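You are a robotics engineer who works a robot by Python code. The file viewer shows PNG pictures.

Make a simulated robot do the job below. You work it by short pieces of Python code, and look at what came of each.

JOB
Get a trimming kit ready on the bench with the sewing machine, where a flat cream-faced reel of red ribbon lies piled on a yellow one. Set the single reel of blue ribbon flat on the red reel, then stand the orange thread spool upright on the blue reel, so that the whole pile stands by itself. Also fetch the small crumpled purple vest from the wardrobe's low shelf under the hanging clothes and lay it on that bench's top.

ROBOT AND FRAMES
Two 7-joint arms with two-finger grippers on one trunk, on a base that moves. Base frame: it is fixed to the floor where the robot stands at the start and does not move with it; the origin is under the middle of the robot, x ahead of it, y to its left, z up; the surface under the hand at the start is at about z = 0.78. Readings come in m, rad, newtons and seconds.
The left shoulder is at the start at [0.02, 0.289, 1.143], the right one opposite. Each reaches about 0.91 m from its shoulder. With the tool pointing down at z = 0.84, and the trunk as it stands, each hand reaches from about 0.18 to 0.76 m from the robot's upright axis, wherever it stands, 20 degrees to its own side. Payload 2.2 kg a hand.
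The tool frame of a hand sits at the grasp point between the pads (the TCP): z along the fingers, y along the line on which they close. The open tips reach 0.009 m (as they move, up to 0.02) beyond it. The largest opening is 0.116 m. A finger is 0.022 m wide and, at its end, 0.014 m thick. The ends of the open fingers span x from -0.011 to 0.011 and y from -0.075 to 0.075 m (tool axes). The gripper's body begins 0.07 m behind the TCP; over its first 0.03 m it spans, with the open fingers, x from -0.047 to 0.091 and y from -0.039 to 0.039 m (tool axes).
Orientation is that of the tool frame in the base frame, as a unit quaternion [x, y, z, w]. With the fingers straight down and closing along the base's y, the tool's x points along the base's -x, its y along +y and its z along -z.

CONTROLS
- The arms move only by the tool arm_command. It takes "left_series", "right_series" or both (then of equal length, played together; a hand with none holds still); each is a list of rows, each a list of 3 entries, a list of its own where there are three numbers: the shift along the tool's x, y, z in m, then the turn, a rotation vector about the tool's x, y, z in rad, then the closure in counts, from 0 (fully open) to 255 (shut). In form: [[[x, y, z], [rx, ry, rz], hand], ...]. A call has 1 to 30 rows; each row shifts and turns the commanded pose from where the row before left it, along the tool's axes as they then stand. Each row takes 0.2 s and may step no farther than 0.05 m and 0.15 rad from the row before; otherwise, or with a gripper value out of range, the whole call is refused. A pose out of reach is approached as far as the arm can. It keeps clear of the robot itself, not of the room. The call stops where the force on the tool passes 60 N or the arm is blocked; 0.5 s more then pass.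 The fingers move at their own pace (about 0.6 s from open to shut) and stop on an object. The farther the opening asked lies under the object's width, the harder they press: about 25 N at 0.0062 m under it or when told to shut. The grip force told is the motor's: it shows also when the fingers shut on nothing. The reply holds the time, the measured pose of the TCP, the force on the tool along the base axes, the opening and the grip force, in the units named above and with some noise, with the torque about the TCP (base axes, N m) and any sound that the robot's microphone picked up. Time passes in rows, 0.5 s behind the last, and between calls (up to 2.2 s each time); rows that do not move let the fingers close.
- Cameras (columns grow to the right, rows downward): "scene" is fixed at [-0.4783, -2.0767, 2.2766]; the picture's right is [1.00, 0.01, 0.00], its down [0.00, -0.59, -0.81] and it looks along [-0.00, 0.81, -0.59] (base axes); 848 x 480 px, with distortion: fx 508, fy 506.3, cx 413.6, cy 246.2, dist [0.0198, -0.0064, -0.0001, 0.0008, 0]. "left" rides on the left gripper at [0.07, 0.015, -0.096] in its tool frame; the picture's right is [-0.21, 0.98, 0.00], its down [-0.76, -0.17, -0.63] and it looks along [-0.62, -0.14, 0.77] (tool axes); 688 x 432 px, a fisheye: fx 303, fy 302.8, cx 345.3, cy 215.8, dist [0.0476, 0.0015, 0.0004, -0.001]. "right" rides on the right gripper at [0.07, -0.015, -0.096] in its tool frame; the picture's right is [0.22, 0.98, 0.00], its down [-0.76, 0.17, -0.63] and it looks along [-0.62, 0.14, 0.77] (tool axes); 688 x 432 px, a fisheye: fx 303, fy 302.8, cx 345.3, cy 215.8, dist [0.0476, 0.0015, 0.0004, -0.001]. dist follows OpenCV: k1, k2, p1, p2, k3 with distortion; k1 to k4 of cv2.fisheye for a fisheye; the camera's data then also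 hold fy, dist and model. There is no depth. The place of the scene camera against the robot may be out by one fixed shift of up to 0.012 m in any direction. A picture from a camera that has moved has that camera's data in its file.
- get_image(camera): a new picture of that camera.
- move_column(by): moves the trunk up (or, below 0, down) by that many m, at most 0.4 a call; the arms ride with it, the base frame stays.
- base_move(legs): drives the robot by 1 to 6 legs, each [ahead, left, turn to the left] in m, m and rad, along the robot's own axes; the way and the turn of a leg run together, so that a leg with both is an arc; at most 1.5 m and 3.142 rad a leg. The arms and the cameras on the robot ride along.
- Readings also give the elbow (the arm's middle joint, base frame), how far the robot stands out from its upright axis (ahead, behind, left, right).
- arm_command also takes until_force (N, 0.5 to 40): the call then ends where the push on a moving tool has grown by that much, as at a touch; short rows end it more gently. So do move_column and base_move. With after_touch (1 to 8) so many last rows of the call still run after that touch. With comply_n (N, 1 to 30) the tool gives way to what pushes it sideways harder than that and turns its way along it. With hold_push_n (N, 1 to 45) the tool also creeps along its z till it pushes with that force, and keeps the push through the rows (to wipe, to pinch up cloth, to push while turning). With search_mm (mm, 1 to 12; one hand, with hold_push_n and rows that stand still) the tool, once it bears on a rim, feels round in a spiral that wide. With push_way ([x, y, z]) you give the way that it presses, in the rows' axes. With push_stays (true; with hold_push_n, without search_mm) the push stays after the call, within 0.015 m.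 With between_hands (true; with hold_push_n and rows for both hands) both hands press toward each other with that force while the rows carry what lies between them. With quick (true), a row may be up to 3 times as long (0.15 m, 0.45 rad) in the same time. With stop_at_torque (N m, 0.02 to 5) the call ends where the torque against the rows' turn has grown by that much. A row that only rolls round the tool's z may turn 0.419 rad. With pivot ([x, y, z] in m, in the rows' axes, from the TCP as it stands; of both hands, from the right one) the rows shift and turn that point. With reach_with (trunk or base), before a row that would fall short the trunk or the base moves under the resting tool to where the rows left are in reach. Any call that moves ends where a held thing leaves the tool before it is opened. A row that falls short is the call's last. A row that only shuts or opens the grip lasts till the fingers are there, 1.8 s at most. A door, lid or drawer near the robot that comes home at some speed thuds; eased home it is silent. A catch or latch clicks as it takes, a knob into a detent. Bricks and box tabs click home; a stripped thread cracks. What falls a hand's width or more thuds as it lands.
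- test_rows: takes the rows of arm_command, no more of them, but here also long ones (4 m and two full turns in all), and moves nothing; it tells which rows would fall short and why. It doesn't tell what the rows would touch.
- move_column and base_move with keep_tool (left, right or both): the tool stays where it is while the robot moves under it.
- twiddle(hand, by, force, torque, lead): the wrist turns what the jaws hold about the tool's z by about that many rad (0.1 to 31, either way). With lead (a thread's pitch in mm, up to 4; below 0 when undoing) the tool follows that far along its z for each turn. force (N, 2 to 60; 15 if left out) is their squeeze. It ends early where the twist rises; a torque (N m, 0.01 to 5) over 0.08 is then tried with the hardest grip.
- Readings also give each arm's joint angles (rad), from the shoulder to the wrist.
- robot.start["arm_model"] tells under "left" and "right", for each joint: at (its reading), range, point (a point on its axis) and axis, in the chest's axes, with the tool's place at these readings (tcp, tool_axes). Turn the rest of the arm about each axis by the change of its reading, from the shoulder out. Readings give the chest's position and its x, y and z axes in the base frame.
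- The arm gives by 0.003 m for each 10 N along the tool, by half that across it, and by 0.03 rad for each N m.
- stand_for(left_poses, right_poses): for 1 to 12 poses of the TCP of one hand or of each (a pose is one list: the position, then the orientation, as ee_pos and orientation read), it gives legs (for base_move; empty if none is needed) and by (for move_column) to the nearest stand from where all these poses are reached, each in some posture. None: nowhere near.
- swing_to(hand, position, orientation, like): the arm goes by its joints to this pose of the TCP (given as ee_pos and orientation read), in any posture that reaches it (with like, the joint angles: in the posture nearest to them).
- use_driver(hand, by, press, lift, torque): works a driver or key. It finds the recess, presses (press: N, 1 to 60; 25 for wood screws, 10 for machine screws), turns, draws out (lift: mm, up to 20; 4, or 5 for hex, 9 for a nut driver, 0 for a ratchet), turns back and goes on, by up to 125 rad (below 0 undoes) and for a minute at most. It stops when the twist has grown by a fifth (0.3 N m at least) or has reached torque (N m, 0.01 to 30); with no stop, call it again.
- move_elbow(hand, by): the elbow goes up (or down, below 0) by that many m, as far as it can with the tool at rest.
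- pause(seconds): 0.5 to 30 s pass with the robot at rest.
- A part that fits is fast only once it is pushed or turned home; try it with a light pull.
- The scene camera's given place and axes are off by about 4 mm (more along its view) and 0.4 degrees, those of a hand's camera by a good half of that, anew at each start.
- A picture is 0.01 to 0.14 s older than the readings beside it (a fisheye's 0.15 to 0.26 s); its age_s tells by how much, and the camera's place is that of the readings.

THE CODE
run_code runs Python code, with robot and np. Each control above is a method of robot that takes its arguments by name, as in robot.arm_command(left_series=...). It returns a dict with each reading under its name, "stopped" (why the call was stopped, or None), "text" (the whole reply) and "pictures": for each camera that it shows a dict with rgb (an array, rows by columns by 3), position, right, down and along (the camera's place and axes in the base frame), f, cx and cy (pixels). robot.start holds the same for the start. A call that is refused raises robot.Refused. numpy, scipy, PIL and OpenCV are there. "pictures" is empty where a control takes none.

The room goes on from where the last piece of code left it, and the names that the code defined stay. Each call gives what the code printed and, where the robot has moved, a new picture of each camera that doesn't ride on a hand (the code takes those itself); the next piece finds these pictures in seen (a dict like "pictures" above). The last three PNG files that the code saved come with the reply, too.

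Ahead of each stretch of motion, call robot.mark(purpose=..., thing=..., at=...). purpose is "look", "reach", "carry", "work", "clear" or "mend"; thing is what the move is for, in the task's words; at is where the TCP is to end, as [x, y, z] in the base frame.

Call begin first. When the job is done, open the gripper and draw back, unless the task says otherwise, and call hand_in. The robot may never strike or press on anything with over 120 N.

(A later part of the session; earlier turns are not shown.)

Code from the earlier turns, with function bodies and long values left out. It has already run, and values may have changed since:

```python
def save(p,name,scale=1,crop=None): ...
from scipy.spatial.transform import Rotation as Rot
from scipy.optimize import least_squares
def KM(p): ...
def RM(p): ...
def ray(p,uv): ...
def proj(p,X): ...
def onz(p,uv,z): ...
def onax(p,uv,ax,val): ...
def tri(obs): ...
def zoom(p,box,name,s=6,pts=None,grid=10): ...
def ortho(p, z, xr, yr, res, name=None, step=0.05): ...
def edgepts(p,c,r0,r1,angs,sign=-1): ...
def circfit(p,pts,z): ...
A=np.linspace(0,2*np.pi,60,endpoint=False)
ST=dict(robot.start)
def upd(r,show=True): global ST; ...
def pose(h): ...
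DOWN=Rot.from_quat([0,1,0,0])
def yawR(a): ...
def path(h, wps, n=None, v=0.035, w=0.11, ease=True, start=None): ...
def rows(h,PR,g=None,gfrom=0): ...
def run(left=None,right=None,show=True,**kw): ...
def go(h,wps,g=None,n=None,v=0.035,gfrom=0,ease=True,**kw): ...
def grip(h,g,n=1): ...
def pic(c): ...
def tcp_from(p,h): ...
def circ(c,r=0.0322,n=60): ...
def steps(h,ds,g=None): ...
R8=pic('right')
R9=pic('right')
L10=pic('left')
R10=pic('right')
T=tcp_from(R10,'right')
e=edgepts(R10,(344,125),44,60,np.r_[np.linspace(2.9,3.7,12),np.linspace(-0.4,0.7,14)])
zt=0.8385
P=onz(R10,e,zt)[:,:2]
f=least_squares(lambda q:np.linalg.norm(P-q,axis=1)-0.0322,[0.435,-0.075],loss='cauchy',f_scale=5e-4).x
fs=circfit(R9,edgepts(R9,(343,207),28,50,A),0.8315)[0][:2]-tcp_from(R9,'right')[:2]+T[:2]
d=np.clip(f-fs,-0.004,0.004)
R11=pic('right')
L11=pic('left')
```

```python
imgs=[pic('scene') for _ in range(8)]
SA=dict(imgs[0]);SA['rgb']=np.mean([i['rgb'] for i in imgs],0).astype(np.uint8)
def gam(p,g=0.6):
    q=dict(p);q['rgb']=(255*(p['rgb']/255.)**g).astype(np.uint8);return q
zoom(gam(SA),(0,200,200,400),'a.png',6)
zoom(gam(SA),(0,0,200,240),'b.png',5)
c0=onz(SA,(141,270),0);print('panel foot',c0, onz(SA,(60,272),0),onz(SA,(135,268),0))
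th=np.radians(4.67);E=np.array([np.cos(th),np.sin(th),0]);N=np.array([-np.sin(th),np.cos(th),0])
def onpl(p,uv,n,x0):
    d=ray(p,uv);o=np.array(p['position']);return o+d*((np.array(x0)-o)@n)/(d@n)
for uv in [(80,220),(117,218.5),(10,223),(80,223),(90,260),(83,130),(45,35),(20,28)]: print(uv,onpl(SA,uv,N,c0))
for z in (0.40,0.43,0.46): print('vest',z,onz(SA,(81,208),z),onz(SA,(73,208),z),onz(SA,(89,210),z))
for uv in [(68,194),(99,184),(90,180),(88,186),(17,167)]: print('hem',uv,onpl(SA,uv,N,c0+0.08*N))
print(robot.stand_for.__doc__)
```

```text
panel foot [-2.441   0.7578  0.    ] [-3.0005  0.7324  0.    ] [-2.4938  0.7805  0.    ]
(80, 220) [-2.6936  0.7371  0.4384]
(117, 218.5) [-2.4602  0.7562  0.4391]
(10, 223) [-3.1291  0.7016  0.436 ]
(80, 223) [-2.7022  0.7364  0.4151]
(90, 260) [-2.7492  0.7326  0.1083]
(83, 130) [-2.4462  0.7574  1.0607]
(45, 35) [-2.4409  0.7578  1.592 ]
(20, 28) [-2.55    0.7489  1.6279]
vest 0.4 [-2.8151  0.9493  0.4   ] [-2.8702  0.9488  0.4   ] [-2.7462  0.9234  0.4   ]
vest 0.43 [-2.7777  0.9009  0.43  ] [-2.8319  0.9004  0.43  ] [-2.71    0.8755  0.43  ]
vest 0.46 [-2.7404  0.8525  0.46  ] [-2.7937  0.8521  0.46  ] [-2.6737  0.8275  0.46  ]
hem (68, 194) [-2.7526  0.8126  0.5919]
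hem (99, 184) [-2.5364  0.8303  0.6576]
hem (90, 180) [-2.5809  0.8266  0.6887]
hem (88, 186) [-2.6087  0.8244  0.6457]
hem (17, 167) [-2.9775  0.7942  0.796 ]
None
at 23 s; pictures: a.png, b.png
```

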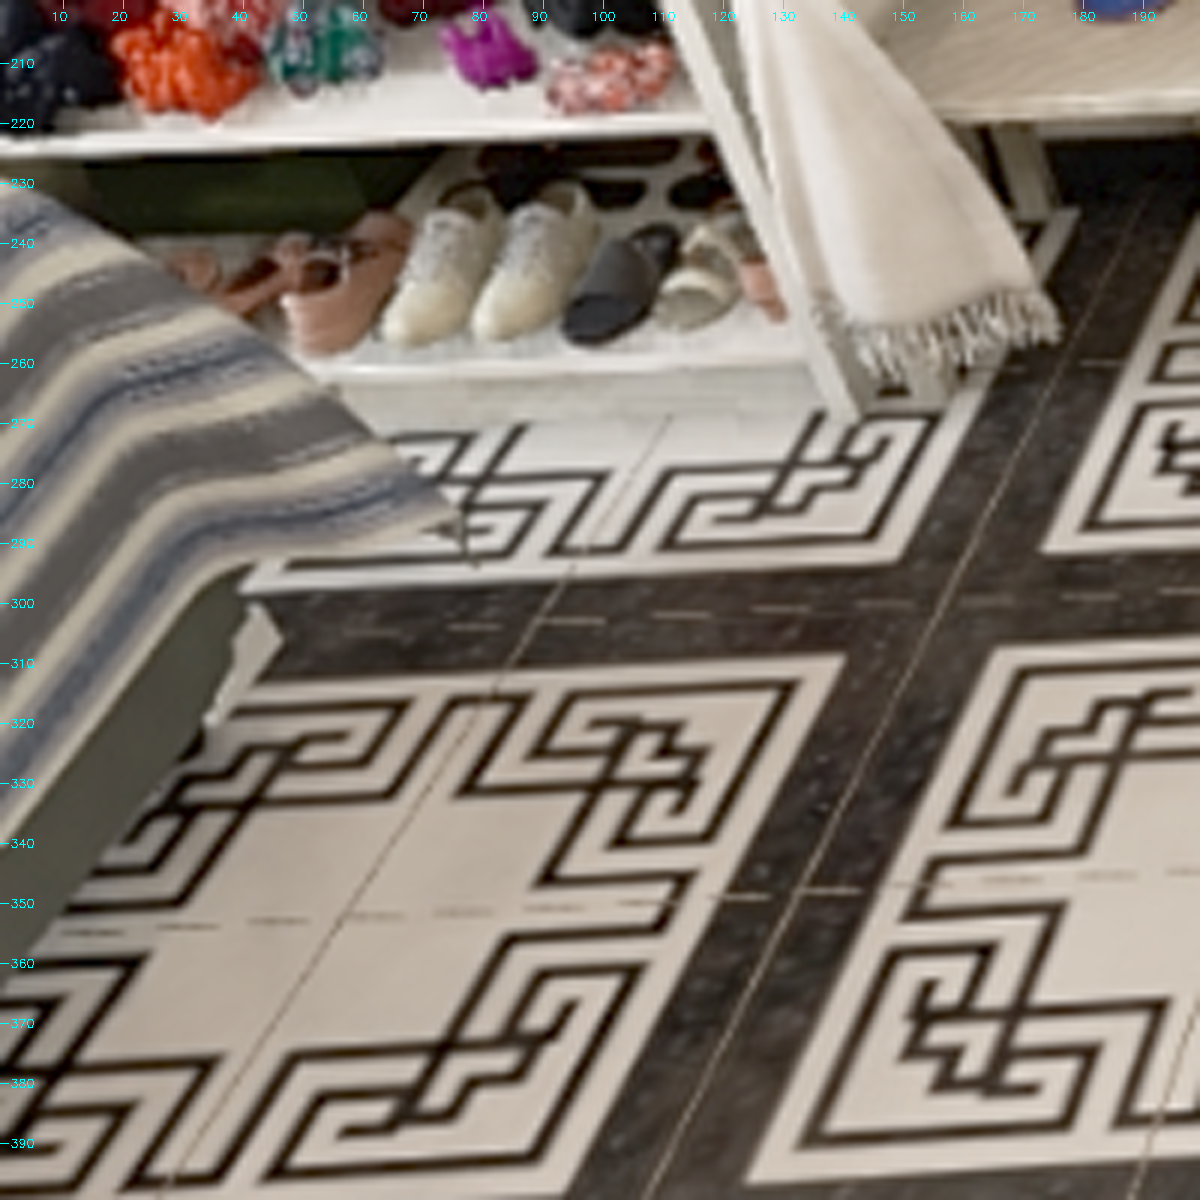

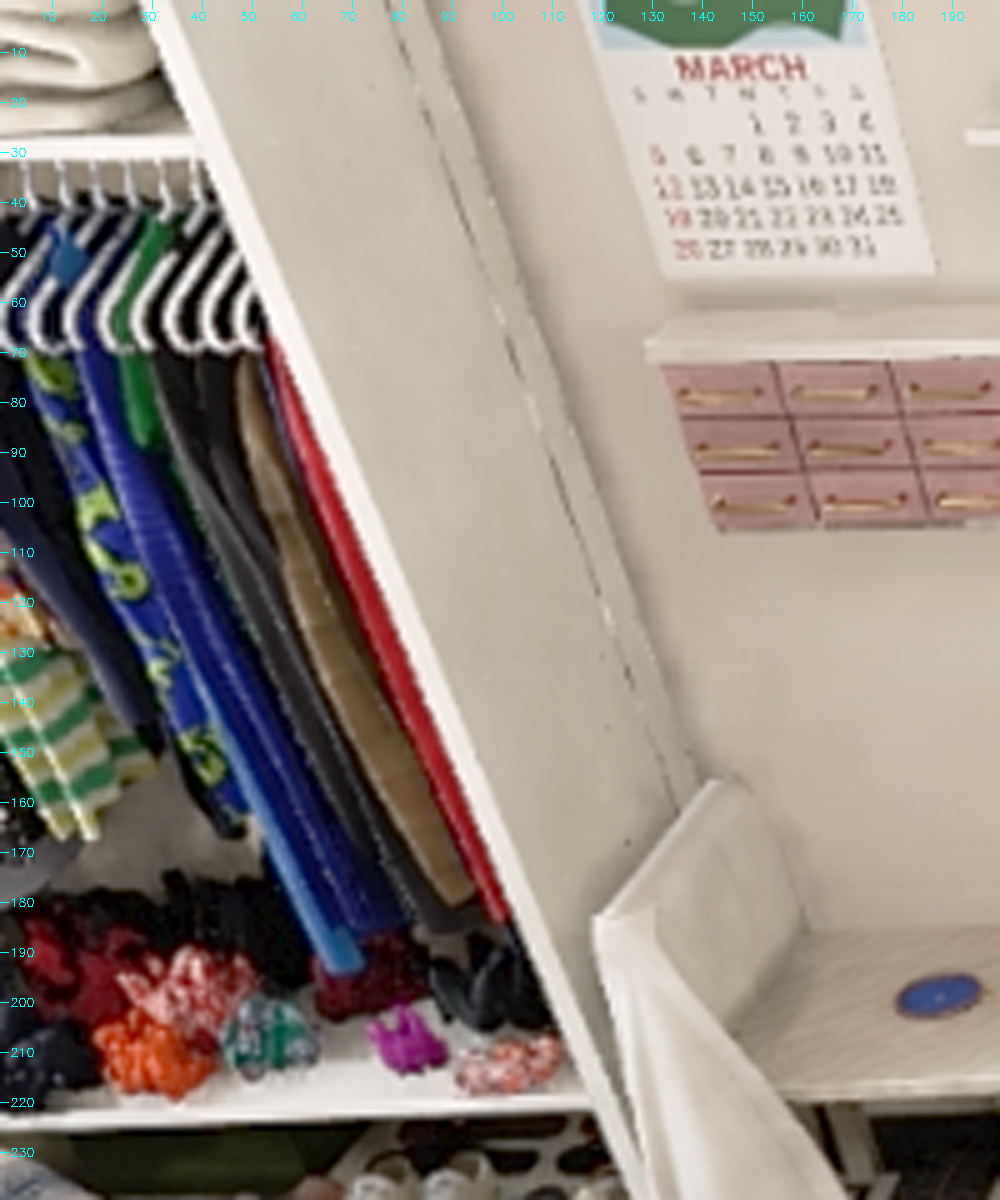

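```python
robot.mark(purpose='clear',thing='orange thread spool',at=[0.30,-0.20,1.0])
grip('right',110)
p,_=pose('right')
go('right',[(p+[-0.002,0,0.05],None),((0.385,-0.115,0.985),None),((0.30,-0.20,1.0),None)],v=0.03)
R12=pic('right');L12=pic('left');save(R12,'r.png',1.5);zoom(L12,(110,160,260,320),'l.png',6)
```

```text
stopped: None t 23.3
left [0.3276, 0.1717, 0.978] [0.0, 1.0, -0.002, -0.001] F [0.0, 0.2, -0.5] open 0.0873 grip 0.0
right [0.4331, -0.0756, 0.8845] [-0.001, 1.0, -0.001, -0.001] F [-1.7, 0.3, -0.6] open 0.0647 grip 0.0
base [0.0006, -0.0027, -0.003] chest [0.0044, 0.0014, 1.1413] out [0.491, 0.274, 0.476, 0.351]
stopped: None t 26.7
left [0.3278, 0.1712, 0.9796] [0.0, 1.0, -0.002, 0.0] F [-0.2, -0.1, 0.0] open 0.0873 grip 0.1
right [0.299, -0.1993, 1.0019] [-0.001, 1.0, -0.001, -0.001] F [-0.2, 0.0, 0.0] open 0.0647 grip 0.1
base [0.0006, -0.0027, -0.003] chest [0.0045, -0.0006, 1.1419] out [0.377, 0.274, 0.474, 0.425]
at 27 s; pictures: scene, r.png, l.png
```

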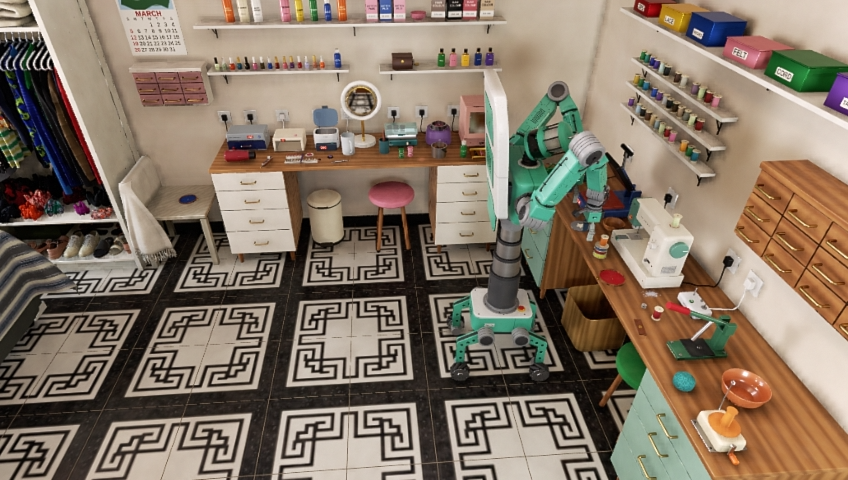

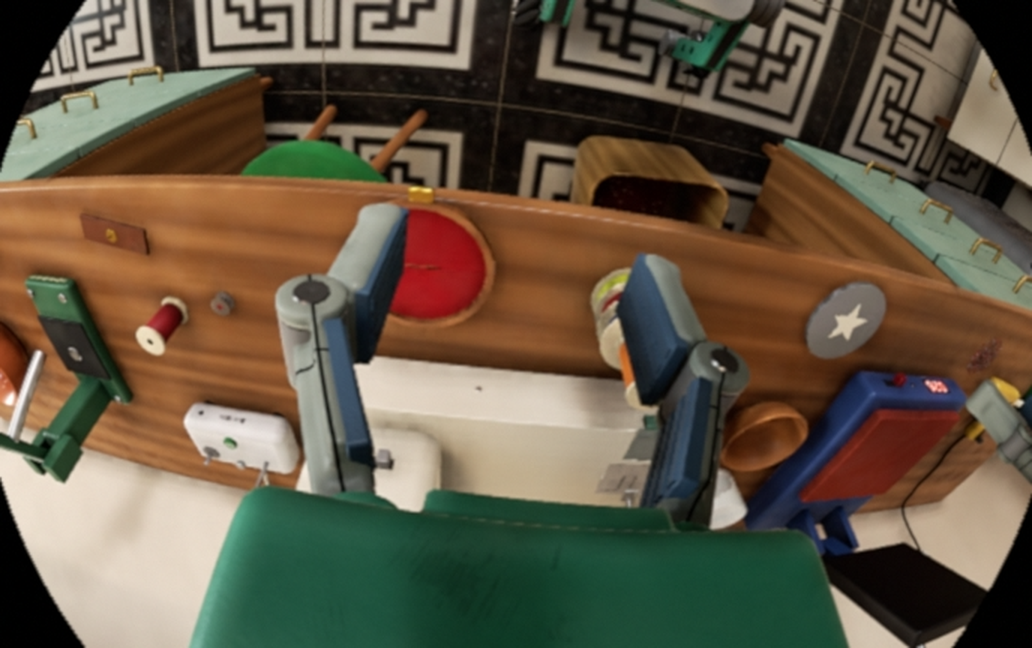

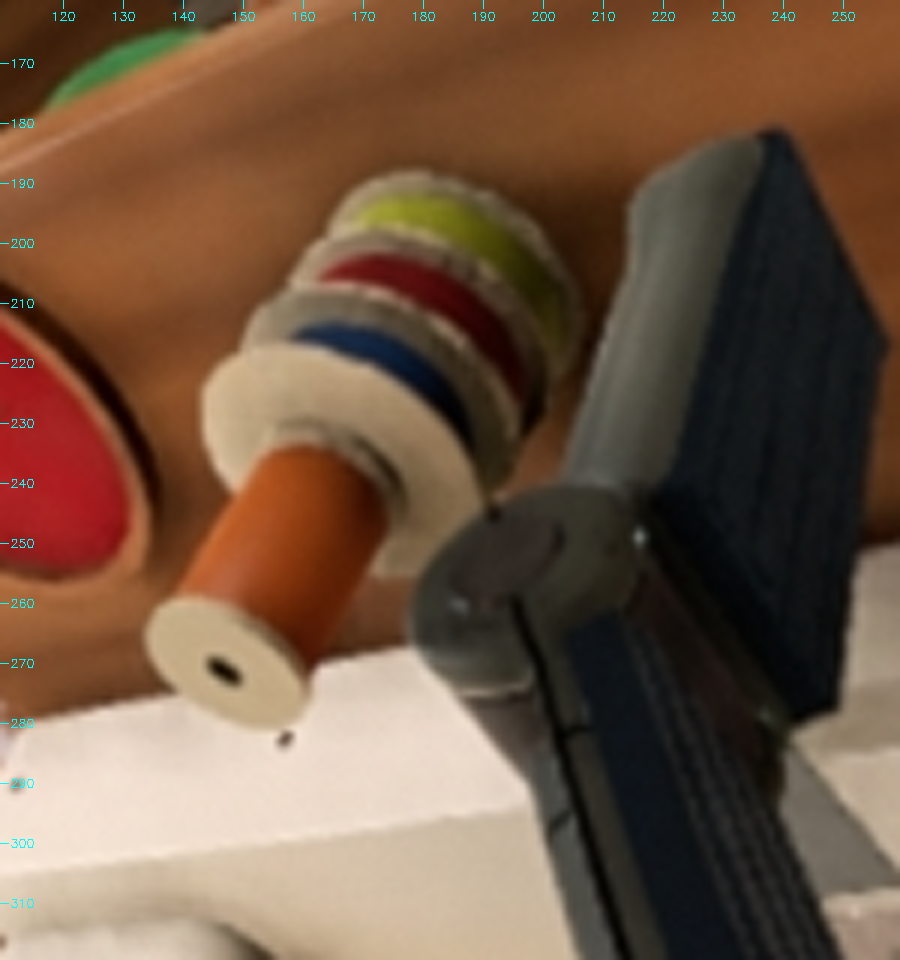

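```python
def R2(a): return np.array([[np.cos(a),-np.sin(a)],[np.sin(a),np.cos(a)]])
def leg(frm,to):
    dth=to[2]-frm[2]; d=R2(-frm[2]-dth/2)@(np.array(to[:2])-frm[:2])
    k=1 if abs(dth)<1e-6 else (dth/2)/np.sin(dth/2)
    return [float(d[0]*k),float(d[1]*k),float(dth)]
robot.mark(purpose='reach',thing='small crumpled purple vest',at=[-2.75,0.87,0.455])
b=ST['robot x, y, heading'];l1=leg(b,(-0.6,0.0,0.65));print(l1)
upd(robot.base_move(legs=[l1]))
b=ST['robot x, y, heading']
if abs(b[1])<0.07 and ST['stopped'] is None:
    l2=leg(b,(-1.87,0.12,np.radians(120)));print(l2)
    upd(robot.base_move(legs=[l2]))
L13=pic('left');R13=pic('right');save(L13,'l.png',2);save(R13,'r.png',2)
```

```text
[-0.5788169459508264, 0.19696370723839007, 0.653]
stopped: None t 30.5
left [-0.4552, 0.3333, 0.9793] [-0.331, 0.944, -0.002, 0.0] F [-0.2, -0.2, 0.1] open 0.0873 grip 0.0
right [-0.2466, 0.0253, 1.0016] [-0.332, 0.943, -0.001, 0.0] F [-0.1, -0.5, -0.6] open 0.0647 grip 0.0
base [-0.602, -0.0047, 0.678] chest [-0.6017, -0.004, 1.1429] out [0.377, 0.304, 0.475, 0.425]
[-0.11994020865404463, 1.3820056947919905, 1.4163951023931953]
stopped: None t 37.7
left [-2.1832, 0.3219, 0.9803] [0.865, -0.501, 0.0, -0.001] F [-0.1, -0.6, -0.2] open 0.0873 grip 0.1
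right [-1.8472, 0.4812, 1.0011] [0.866, -0.5, 0.002, 0.001] F [-0.2, 0.5, 0.6] open 0.0647 grip 0.0
base [-1.8712, 0.1241, 2.091] chest [-1.8748, 0.1248, 1.1422] out [0.378, 0.314, 0.474, 0.426]
at 38 s; pictures: scene, l.png, r.png
```

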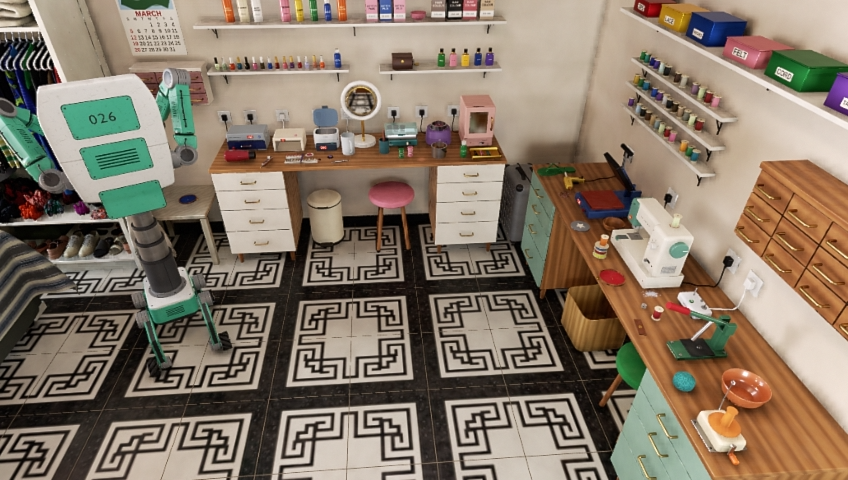

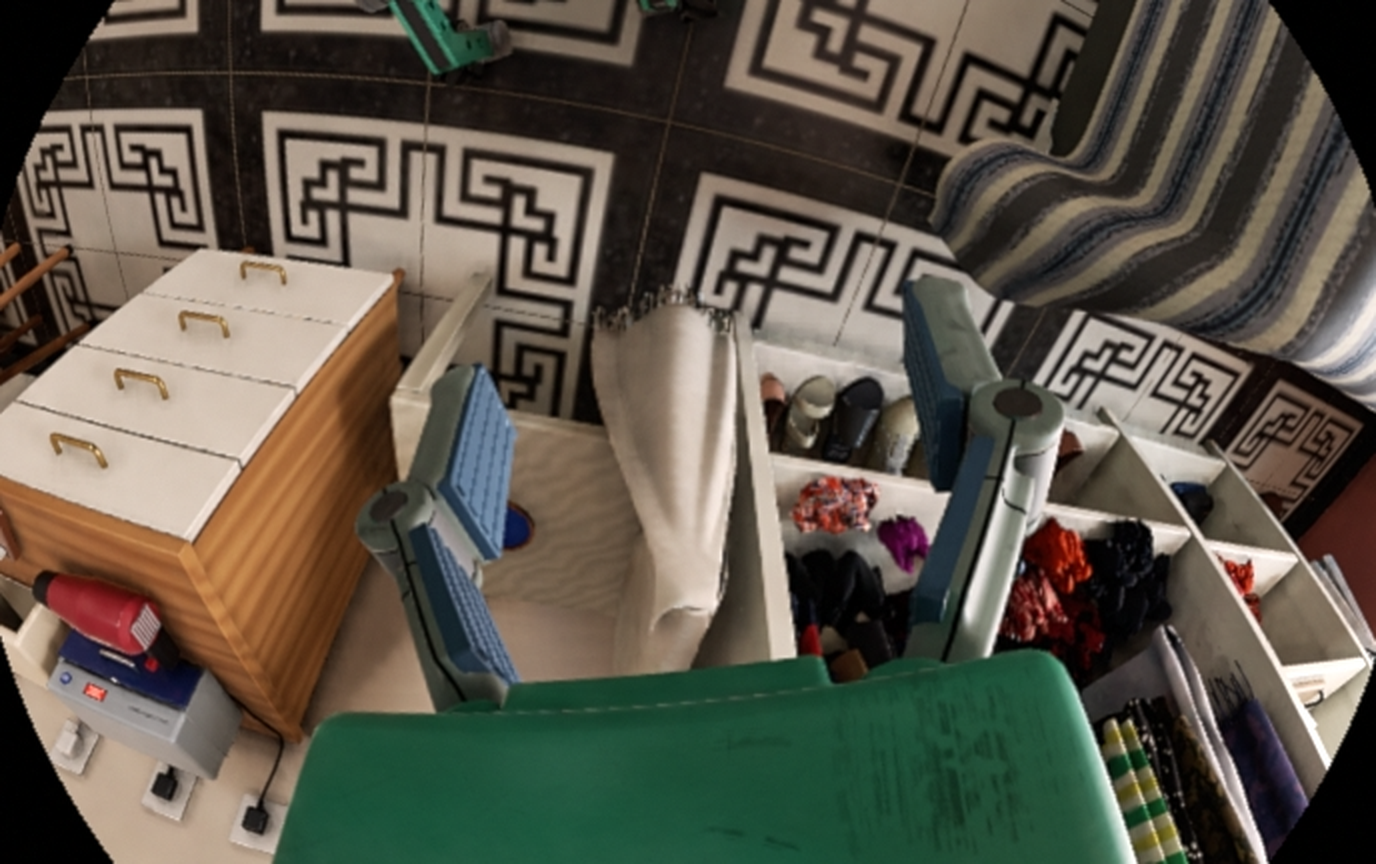

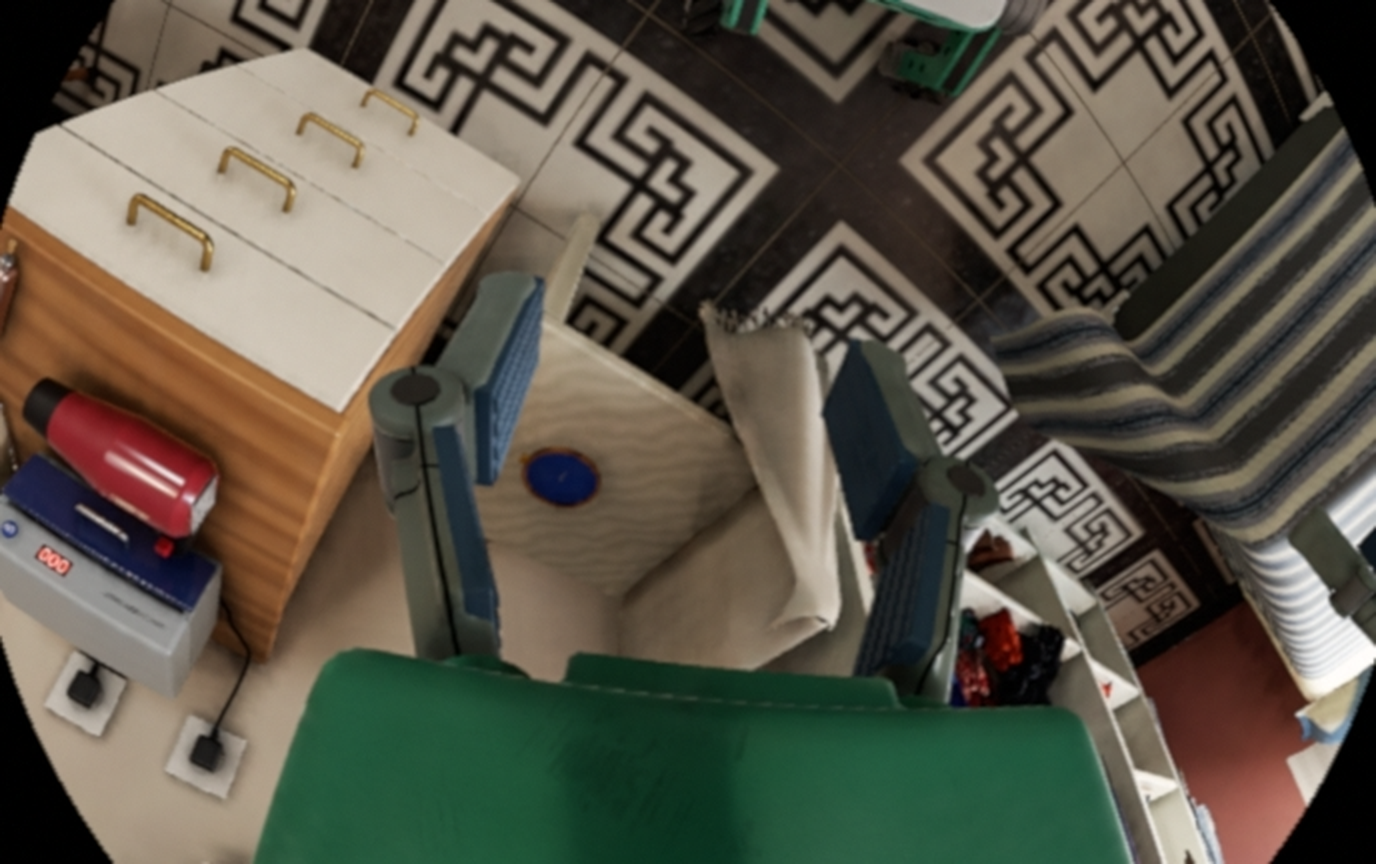

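```python
L13=pic('left');R13=pic('right')
# scene-camera offset on floor tile corners
for a,b_,c in [((351,86.5),(419,111),(149,293.5)),((307,77),(388.5,84.5),(173,291.5)),((362,43.5),(450,80.5),(140.5,308.5))]:
    print(onz(L13,a,0),onz(R13,b_,0),onz(SA,c,0))
print('blanket tip',tri([(L13,(464,111)),(R13,(494,174)),(SA,(77,287))]))
print('blanket notch',tri([(L13,(530,78)),(R13,(562,168)),(SA,(40,294))]))
print('vest',tri([(L13,(452,271)),(SA,(81,207.5))]))
print('floral',tri([(L13,(417,252)),(SA,(101,212.5))]))
print('panel foot',onz(L13,(371,157),0))
print('shelf corner',tri([(L13,(386,229)),(SA,(117,218.5))]))
print('red hem',tri([(L13,(404,313)),(SA,(99.5,184))]))
print('tan hem',tri([(L13,(427,325)),(SA,(90,180))]))
print('stripe hem',tri([(L13,(554,360)),(SA,(17,167))]))
print('shawl',tri([(L13,(297,158)),(R13,(351,153)),(SA,(176,255))]))
print('chair top',tri([(L13,(352,306)),(R13,(415,312)),(SA,(119,183))]))
print('desk corner',tri([(L13,(95,271)),(R13,(170,205))]))
print('seat corner',tri([(L13,(196,199)),(R13,(272,160)),(SA,(208,214))]))
zoom(gam(L13),(360,200,600,400),'a.png',5)
ortho(gam(L13),0.3,(-3.3,-1.6),(-0.3,1.3),0.002,'b.png',step=0.1)
ortho(gam(R13),0.3,(-3.3,-1.6),(-0.3,1.3),0.002,'c.png',step=0.1)
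```

```text
[-2.2674  0.5216  0.    ] [-2.265   0.5192  0.    ] [-2.276   0.5048  0.    ]
[-2.109   0.5325  0.    ] [-2.1069  0.5297  0.    ] [-2.1232  0.5259  0.    ]
[-2.2553  0.3639  0.    ] [-2.2563  0.354   0.    ] [-2.2679  0.3574  0.    ]
blanket tip (array([-2.6645,  0.4472,  0.0988]), [array([2.5, 1.9]), array([2.7, 0.8]), array([3.6, 0.9])])
blanket notch (array([-2.7322,  0.2288,  0.2353]), [array([ 0.9, -2.6]), array([-0.6,  2.4]), array([0.9, 0.3])])
vest (array([-2.7116,  0.8329,  0.4759]), [array([3.2, 0.2]), array([1.8, 0.1])])
floral (array([-2.5599,  0.7873,  0.4696]), [array([ 3.1, -0.8]), array([ 1.5, -0.4])])
panel foot [-2.4324  0.7705  0.    ]
shelf corner (array([-2.4431,  0.7451,  0.451 ]), [array([ 2.6, -1.2]), array([ 1.2, -0.6])])
red hem (array([-2.4605,  0.7445,  0.715 ]), [array([ 4. , -3.5]), array([ 1.3, -1.3])])
tan hem (array([-2.5404,  0.7852,  0.7164]), [array([ 3.4, -1.7]), array([ 1.3, -0.7])])
stripe hem (array([-2.9977,  0.819 ,  0.7869]), [array([ 0.1, -1.1]), array([-0.1, -0.5])])
shawl (array([-2.1572,  0.7832,  0.1253]), [array([ 2.2, -1.7]), array([0.6, 0.3]), array([ 1.5, -1. ])])
chair top (array([-2.35  ,  0.7715,  0.7034]), [array([ 3.9, -1.9]), array([1.9, 0.8]), array([ 2.2, -0.7])])
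desk corner (array([-1.7721,  0.8121,  0.75  ]), [array([-0.3, -1.8]), array([-0.5,  2.4])])
seat corner (array([-1.8982,  0.8283,  0.4261]), [array([ 0.1, -0.1]), array([-4.8, -0.3]), array([-1.7,  0.7])])
at 38 s; pictures: a.png, b.png, c.png
```

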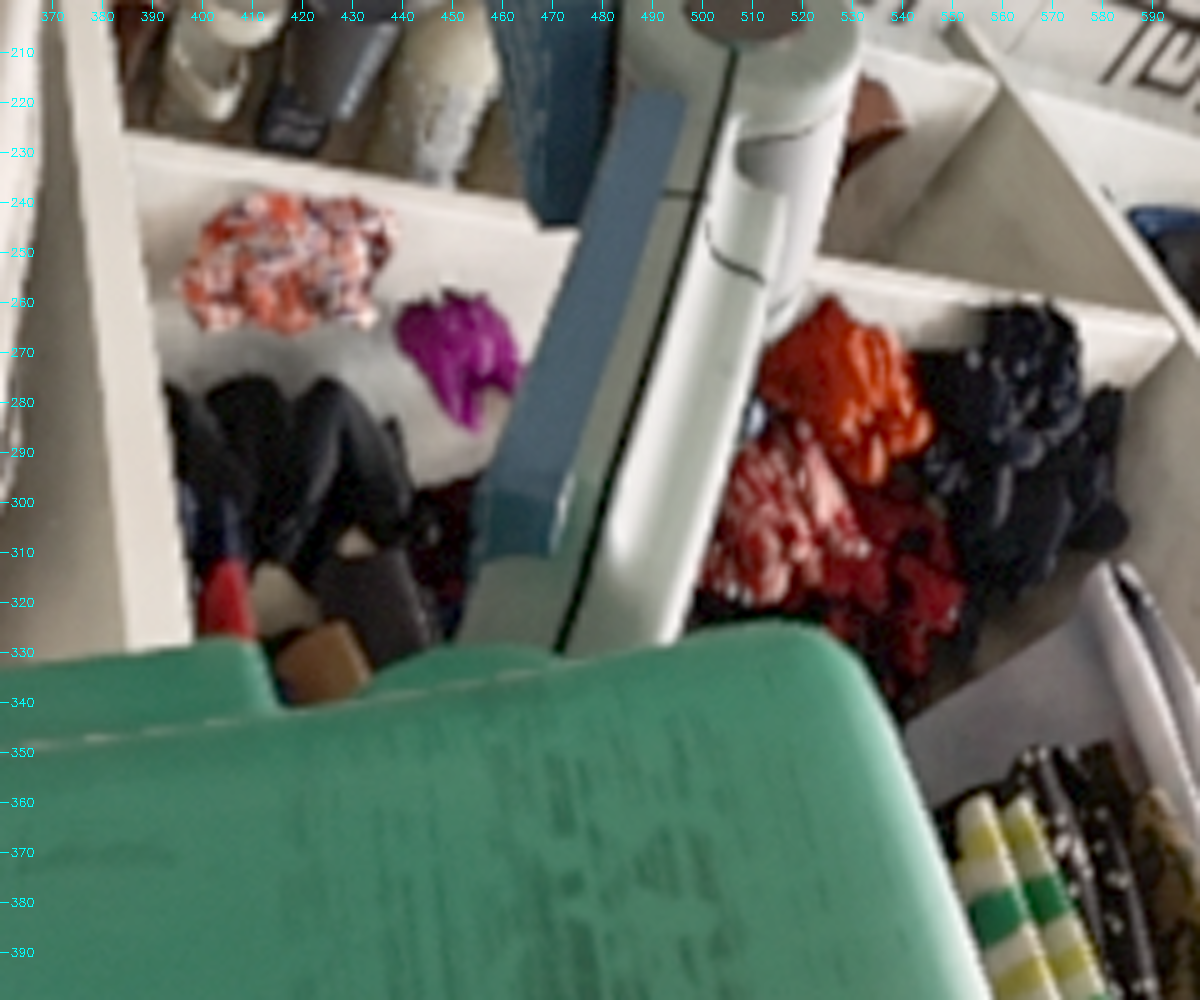

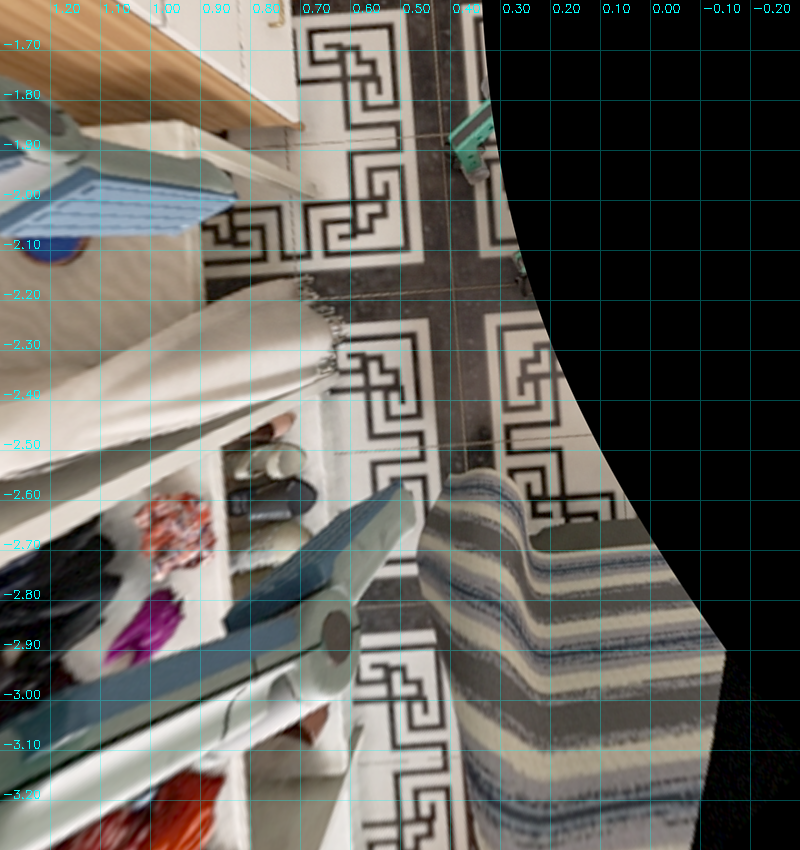

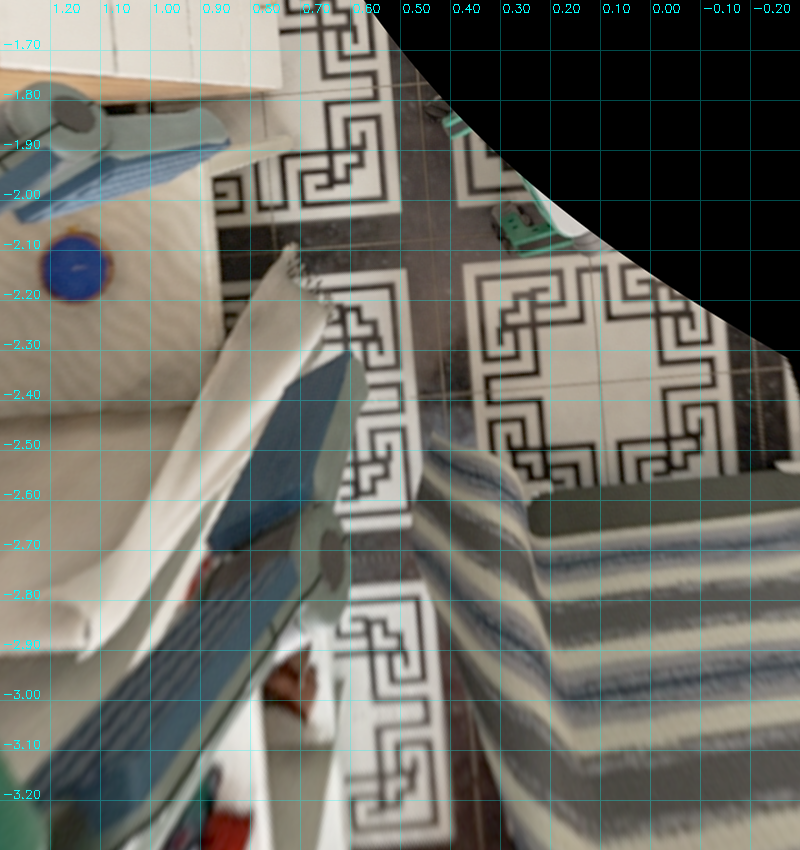

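```python
cor=[((-2.266,0.5204,0),(149,293.5)),((-2.108,0.531,0),(173,291.5)),((-2.256,0.359,0),(140.5,308.5)),((-2.4324,0.7705,0),(141,270)),
((0.4345,-0.0745,0.8185),(600.5,248)),((0.4255,0.0655,0.797),(589.5,235.3)),((0.457,-0.3835,0.831),(628,287.3)),((0.5395,-0.518,0.831),(658.8,308.5)),((-1.7721,0.8121,0.75),(209,171.5))]
def scam(q,p=SA):
    s=dict(p);R=Rot.from_rotvec(q[:3])
    for k in('right','down','along'): s[k]=R.apply(p[k])
    s['position']=p['position']+q[3:];return s
r=least_squares(lambda q:np.r_[(proj(scam(q),[c[0] for c in cor])-np.array([c[1] for c in cor])).ravel()/0.6,q[:3]/0.007,q[3:]/0.008],np.zeros(6))
print(r.x,np.round(r.fun[:-6]*.6,1));SQ=r.x;SC=scam(SQ)
for nm,a,b_ in [('vest',(452,271),(81,207.5)),('vest tip',(454,285.5),(80,201)),('floral',(417,252),(101,212.5)),('shelf corner',(385,231),(117,218)),('red hem',(404,312),(99.5,184)),('tan hem',(428,324),(90,180.5))]:
    print(nm,tri([(L13,a),(SC,b_)]))
for uv in [(385,231),(470,249),(525,256),(594,267.5)]: print(onz(L13,uv,0.44))
for uv in [(117,218),(80,220),(10,223)]: print(onz(SC,uv,0.44))
AM=robot.start['arm_model']
def fk(h,q):
    m=AM[h];R=Rot.identity();t=np.zeros(3);pts=[]
    for i in range(7):
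        p=np.array(m['point'][i]);pts.append(R.apply(p)+t)
        Ri=Rot.from_rotvec(np.array(m['axis'][i])*(q[i]-m['at'][i]))
        t=t+R.apply(p-Ri.apply(p));R=R*Ri
    return R.apply(m['tcp'])+t,R*Rot.from_matrix(np.array(m['tool_axes']).T),np.array(pts)
def slant(yaw,pitch): return Rot.from_euler('z',yaw,degrees=True)*Rot.from_euler('y',-(90-pitch),degrees=True)*DOWN
def ik(h,base,cz,P,R,q0):
    Rc=Rot.from_euler('z',base[2]);c=np.array([base[0],base[1],cz]);rg=np.array(AM[h]['range'])
    def f(q):
        p,r_,_=fk(h,q);return np.r_[(Rc.apply(p)+c-P)*10,((Rc*r_).inv()*R).as_rotvec()*2,0.02*(q-q0)]
    s=least_squares(f,q0,bounds=(rg[:,0],rg[:,1]));return s.x,np.abs(s.fun[:6]).max(),Rc.apply(fk(h,s.x)[2])+c
q0=np.array(ST['left_joint angles']);print(q0,slant(97,42).as_matrix())
for cz in (0.87,0.92):
  for P in [(-2.70,0.66,0.56),(-2.72,0.86,0.47)]:
    q,e,pts=ik('left',(-2.29,0.24,np.radians(100)),cz,P,slant(97,42),q0);print(cz,q,round(e,4),pts[3],pts[5])
```

```text
[-0.0017 -0.0005 -0.0032  0.0074  0.0009  0.0066] [-0.2 -1.1 -0.  -0.1 -0.7  0.4 -0.7 -0.7  0.3 -0.3  0.5 -0.4 -0.3 -0.1
  0.   0.   1.2  2. ]
vest (array([-2.6957,  0.8271,  0.4833]), [array([0.6, 0. ]), array([0.3, 0. ])])
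vest tip (array([-2.7076,  0.855 ,  0.5173]), [array([-0.3, -0.1]), array([-0.2,  0. ])])
floral (array([-2.5577,  0.7986,  0.4628]), [array([ 0.3, -0.1]), array([ 0.1, -0. ])])
shelf corner (array([-2.4433,  0.7655,  0.4415]), [array([ 0.5, -0.3]), array([ 0.2, -0.1])])
red hem (array([-2.4809,  0.7913,  0.6859]), [array([ 1.3, -1.1]), array([ 0.5, -0.4])])
tan hem (array([-2.5785,  0.8503,  0.6753]), [array([-0., -0.]), array([-0.,  0.])])
[-2.4429  0.7679  0.44  ]
[-2.7344  0.7593  0.44  ]
[-2.9634  0.7328  0.44  ]
[-3.3805  0.7024  0.44  ]
[-2.4456  0.7663  0.44  ]
[-2.6754  0.7407  0.44  ]
[-3.107   0.7026  0.44  ]
[ 2.564  0.356  0.667  2.346 -0.974 -0.754  1.283] [[ 0.0815 -0.9925 -0.0906]
 [-0.6641 -0.1219  0.7376]
 [-0.7431 -0.     -0.6691]]
0.87 [ 1.1546  1.1856  1.4764  2.2399 -2.8623 -1.0222  1.432 ] 0.0115 [-2.9251  0.2973  0.8013] [-2.6815  0.5079  0.7002]
0.87 [ 1.7435 -0.0895 -0.2135  1.3864 -0.3158  0.5072  0.445 ] 0.0007 [-2.6158  0.5675  0.9043] [-2.7012  0.707   0.6091]
0.92 [ 0.172   0.9153  2.5656  2.1463 -2.8623 -1.0671  0.8572] 0.0512 [-2.8637  0.2232  0.6933] [-2.6875  0.5109  0.7043]
0.92 [ 1.6128 -0.0672 -0.2003  1.2586 -0.2731  0.5044  0.3951] 0.0007 [-2.6236  0.5678  0.9066] [-2.7012  0.707   0.6091]
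at 38 s; pictures: none, as the robot has not moved
```

```python
robot.mark(purpose='reach',thing='small crumpled purple vest',at=[-2.70,0.835,0.47])
b=ST['robot x, y, heading'];l=leg(b,(-2.28,0.19,np.radians(100)));print(l)
upd(robot.base_move(legs=[l]))
L14=pic('left');R14=pic('right')
if ST['stopped'] is None: upd(robot.move_column(by=-0.25))
L15=pic('left');R15=pic('right');save(L14,'l0.png',1.5);save(L15,'l.png',1.5);save(R15,'r.png',1.5)
```

```text
[0.202134300663007, 0.3637574931007126, -0.34567074800567066]
stopped: None t 40.8
left [-2.5098, 0.4822, 0.9791] [0.765, -0.644, 0.002, -0.001] F [0.5, -0.8, -0.4] open 0.0873 grip 0.2
right [-2.1382, 0.5151, 1.0019] [0.764, -0.645, 0.001, 0.0] F [0.7, -0.7, 0.6] open 0.0647 grip 0.1
base [-2.2875, 0.1895, 1.739] chest [-2.2866, 0.1925, 1.1423] out [0.377, 0.311, 0.475, 0.425]
stopped: None t 44.9
left [-2.5087, 0.482, 0.7297] [0.765, -0.644, 0.002, -0.001] F [0.7, -0.2, 0.9] open 0.0873 grip 0.0
right [-2.1381, 0.5157, 0.7518] [0.764, -0.645, 0.001, 0.001] F [0.5, 0.2, 0.5] open 0.0647 grip 0.2
base [-2.2871, 0.1896, 1.739] chest [-2.2855, 0.191, 0.8929] out [0.377, 0.311, 0.475, 0.425]
at 45 s; pictures: scene, l0.png, l.png, r.png
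```

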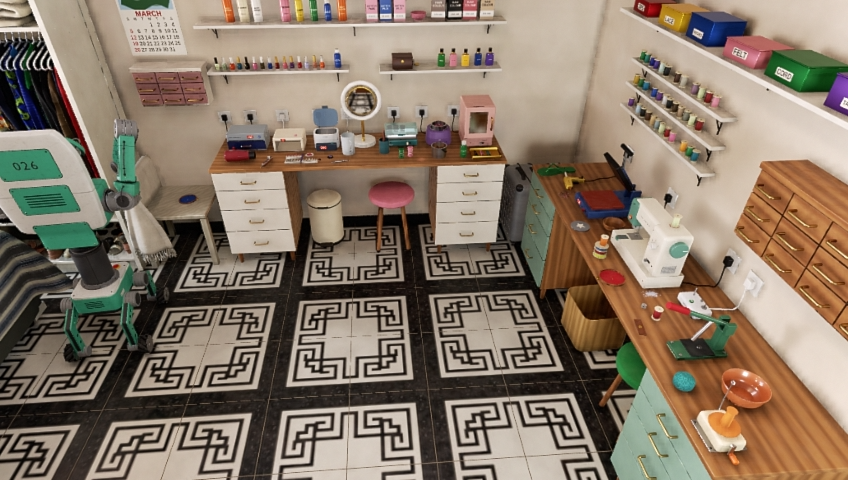

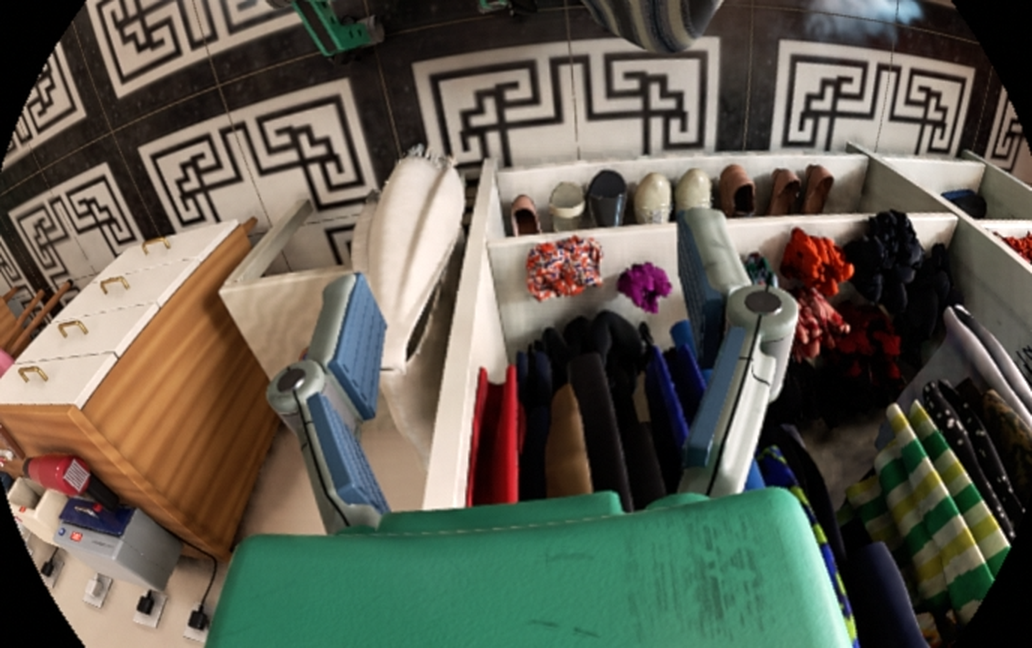

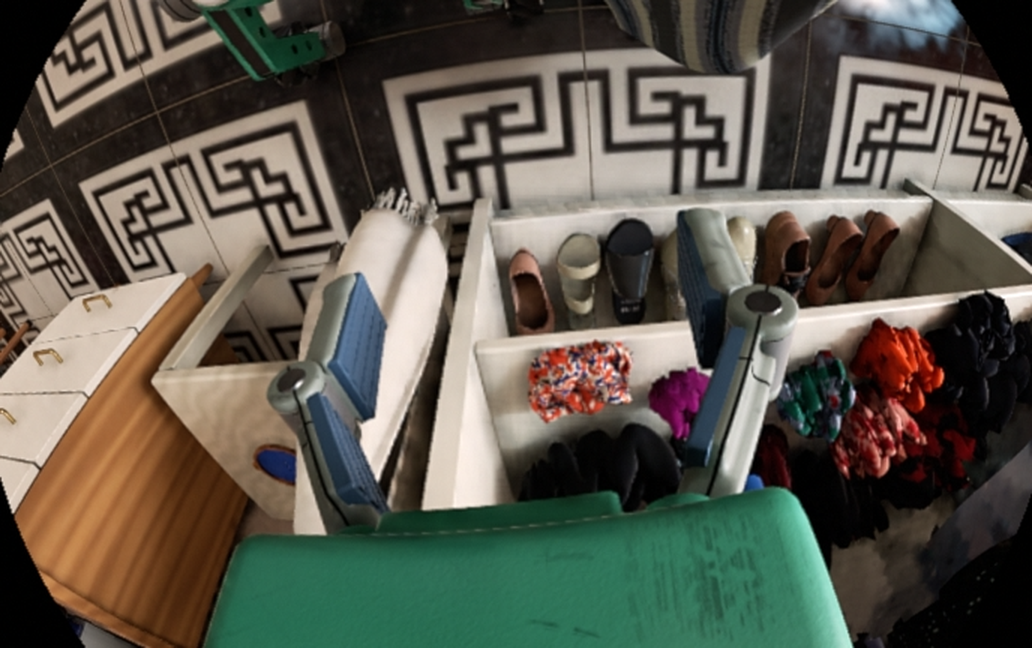

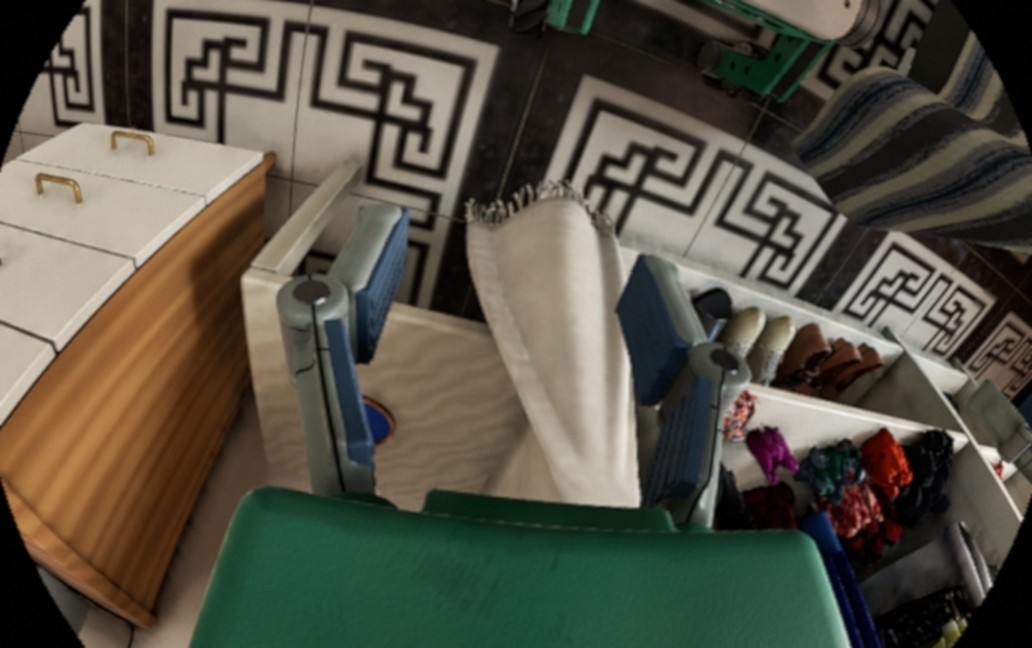

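```python
L15=pic('left');R15=pic('right')
print('shelf corner',tri([(L14,(326,163)),(L15,(317.5,236)),(L13,(385,231))]))
print('lightblue hem',tri([(L14,(455,215)),(R15,(543,343)),(SC,(68,194))]))
print('vest',tri([(L14,(430,191)),(R15,(513,301)),(L13,(452,271))]))
print('darkblue hem',tri([(L14,(436,232)),(SC,(78,186))]))
zoom(gam(L14),(380,140,520,270),'a.png',7);zoom(gam(R15),(470,255,610,385),'b.png',7)
ortho(gam(L14),0.455,(-3.0,-2.4),(0.65,1.1),0.0006,'c.png')
RG=slant(97,42)
PR=path('left',[((-2.685,0.685,0.55),RG)],v=0.03,w=0.09)
lr=rows('left',PR,0);print(len(lr))
lr2=rows('left',path('left',[((-2.705,0.845,0.47),RG)],start=(PR[0][-1],RG)),0)
print(robot.test_rows(left_series=lr+lr2)['text'])
```

```text
shelf corner (array([-2.4457,  0.7696,  0.4353]), [array([-0.4,  1. ]), array([ 0. , -0.4]), array([ 0.5, -0.5])])
lightblue hem (array([-2.7221,  0.8029,  0.6017]), [array([ 0.4, -0.7]), array([-0.1,  0.4]), array([ 0.1, -0. ])])
vest (array([-2.6957,  0.8242,  0.4809]), [array([-0.2, -0.9]), array([-1.3,  2.3]), array([ 0.9, -1.2])])
darkblue hem (array([-2.6691,  0.8305,  0.6364]), [array([-3.2,  4.5]), array([-1.4,  1.2])])
14
every row is in reach
at 45 s; pictures: scene, a.png, b.png, c.png
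```

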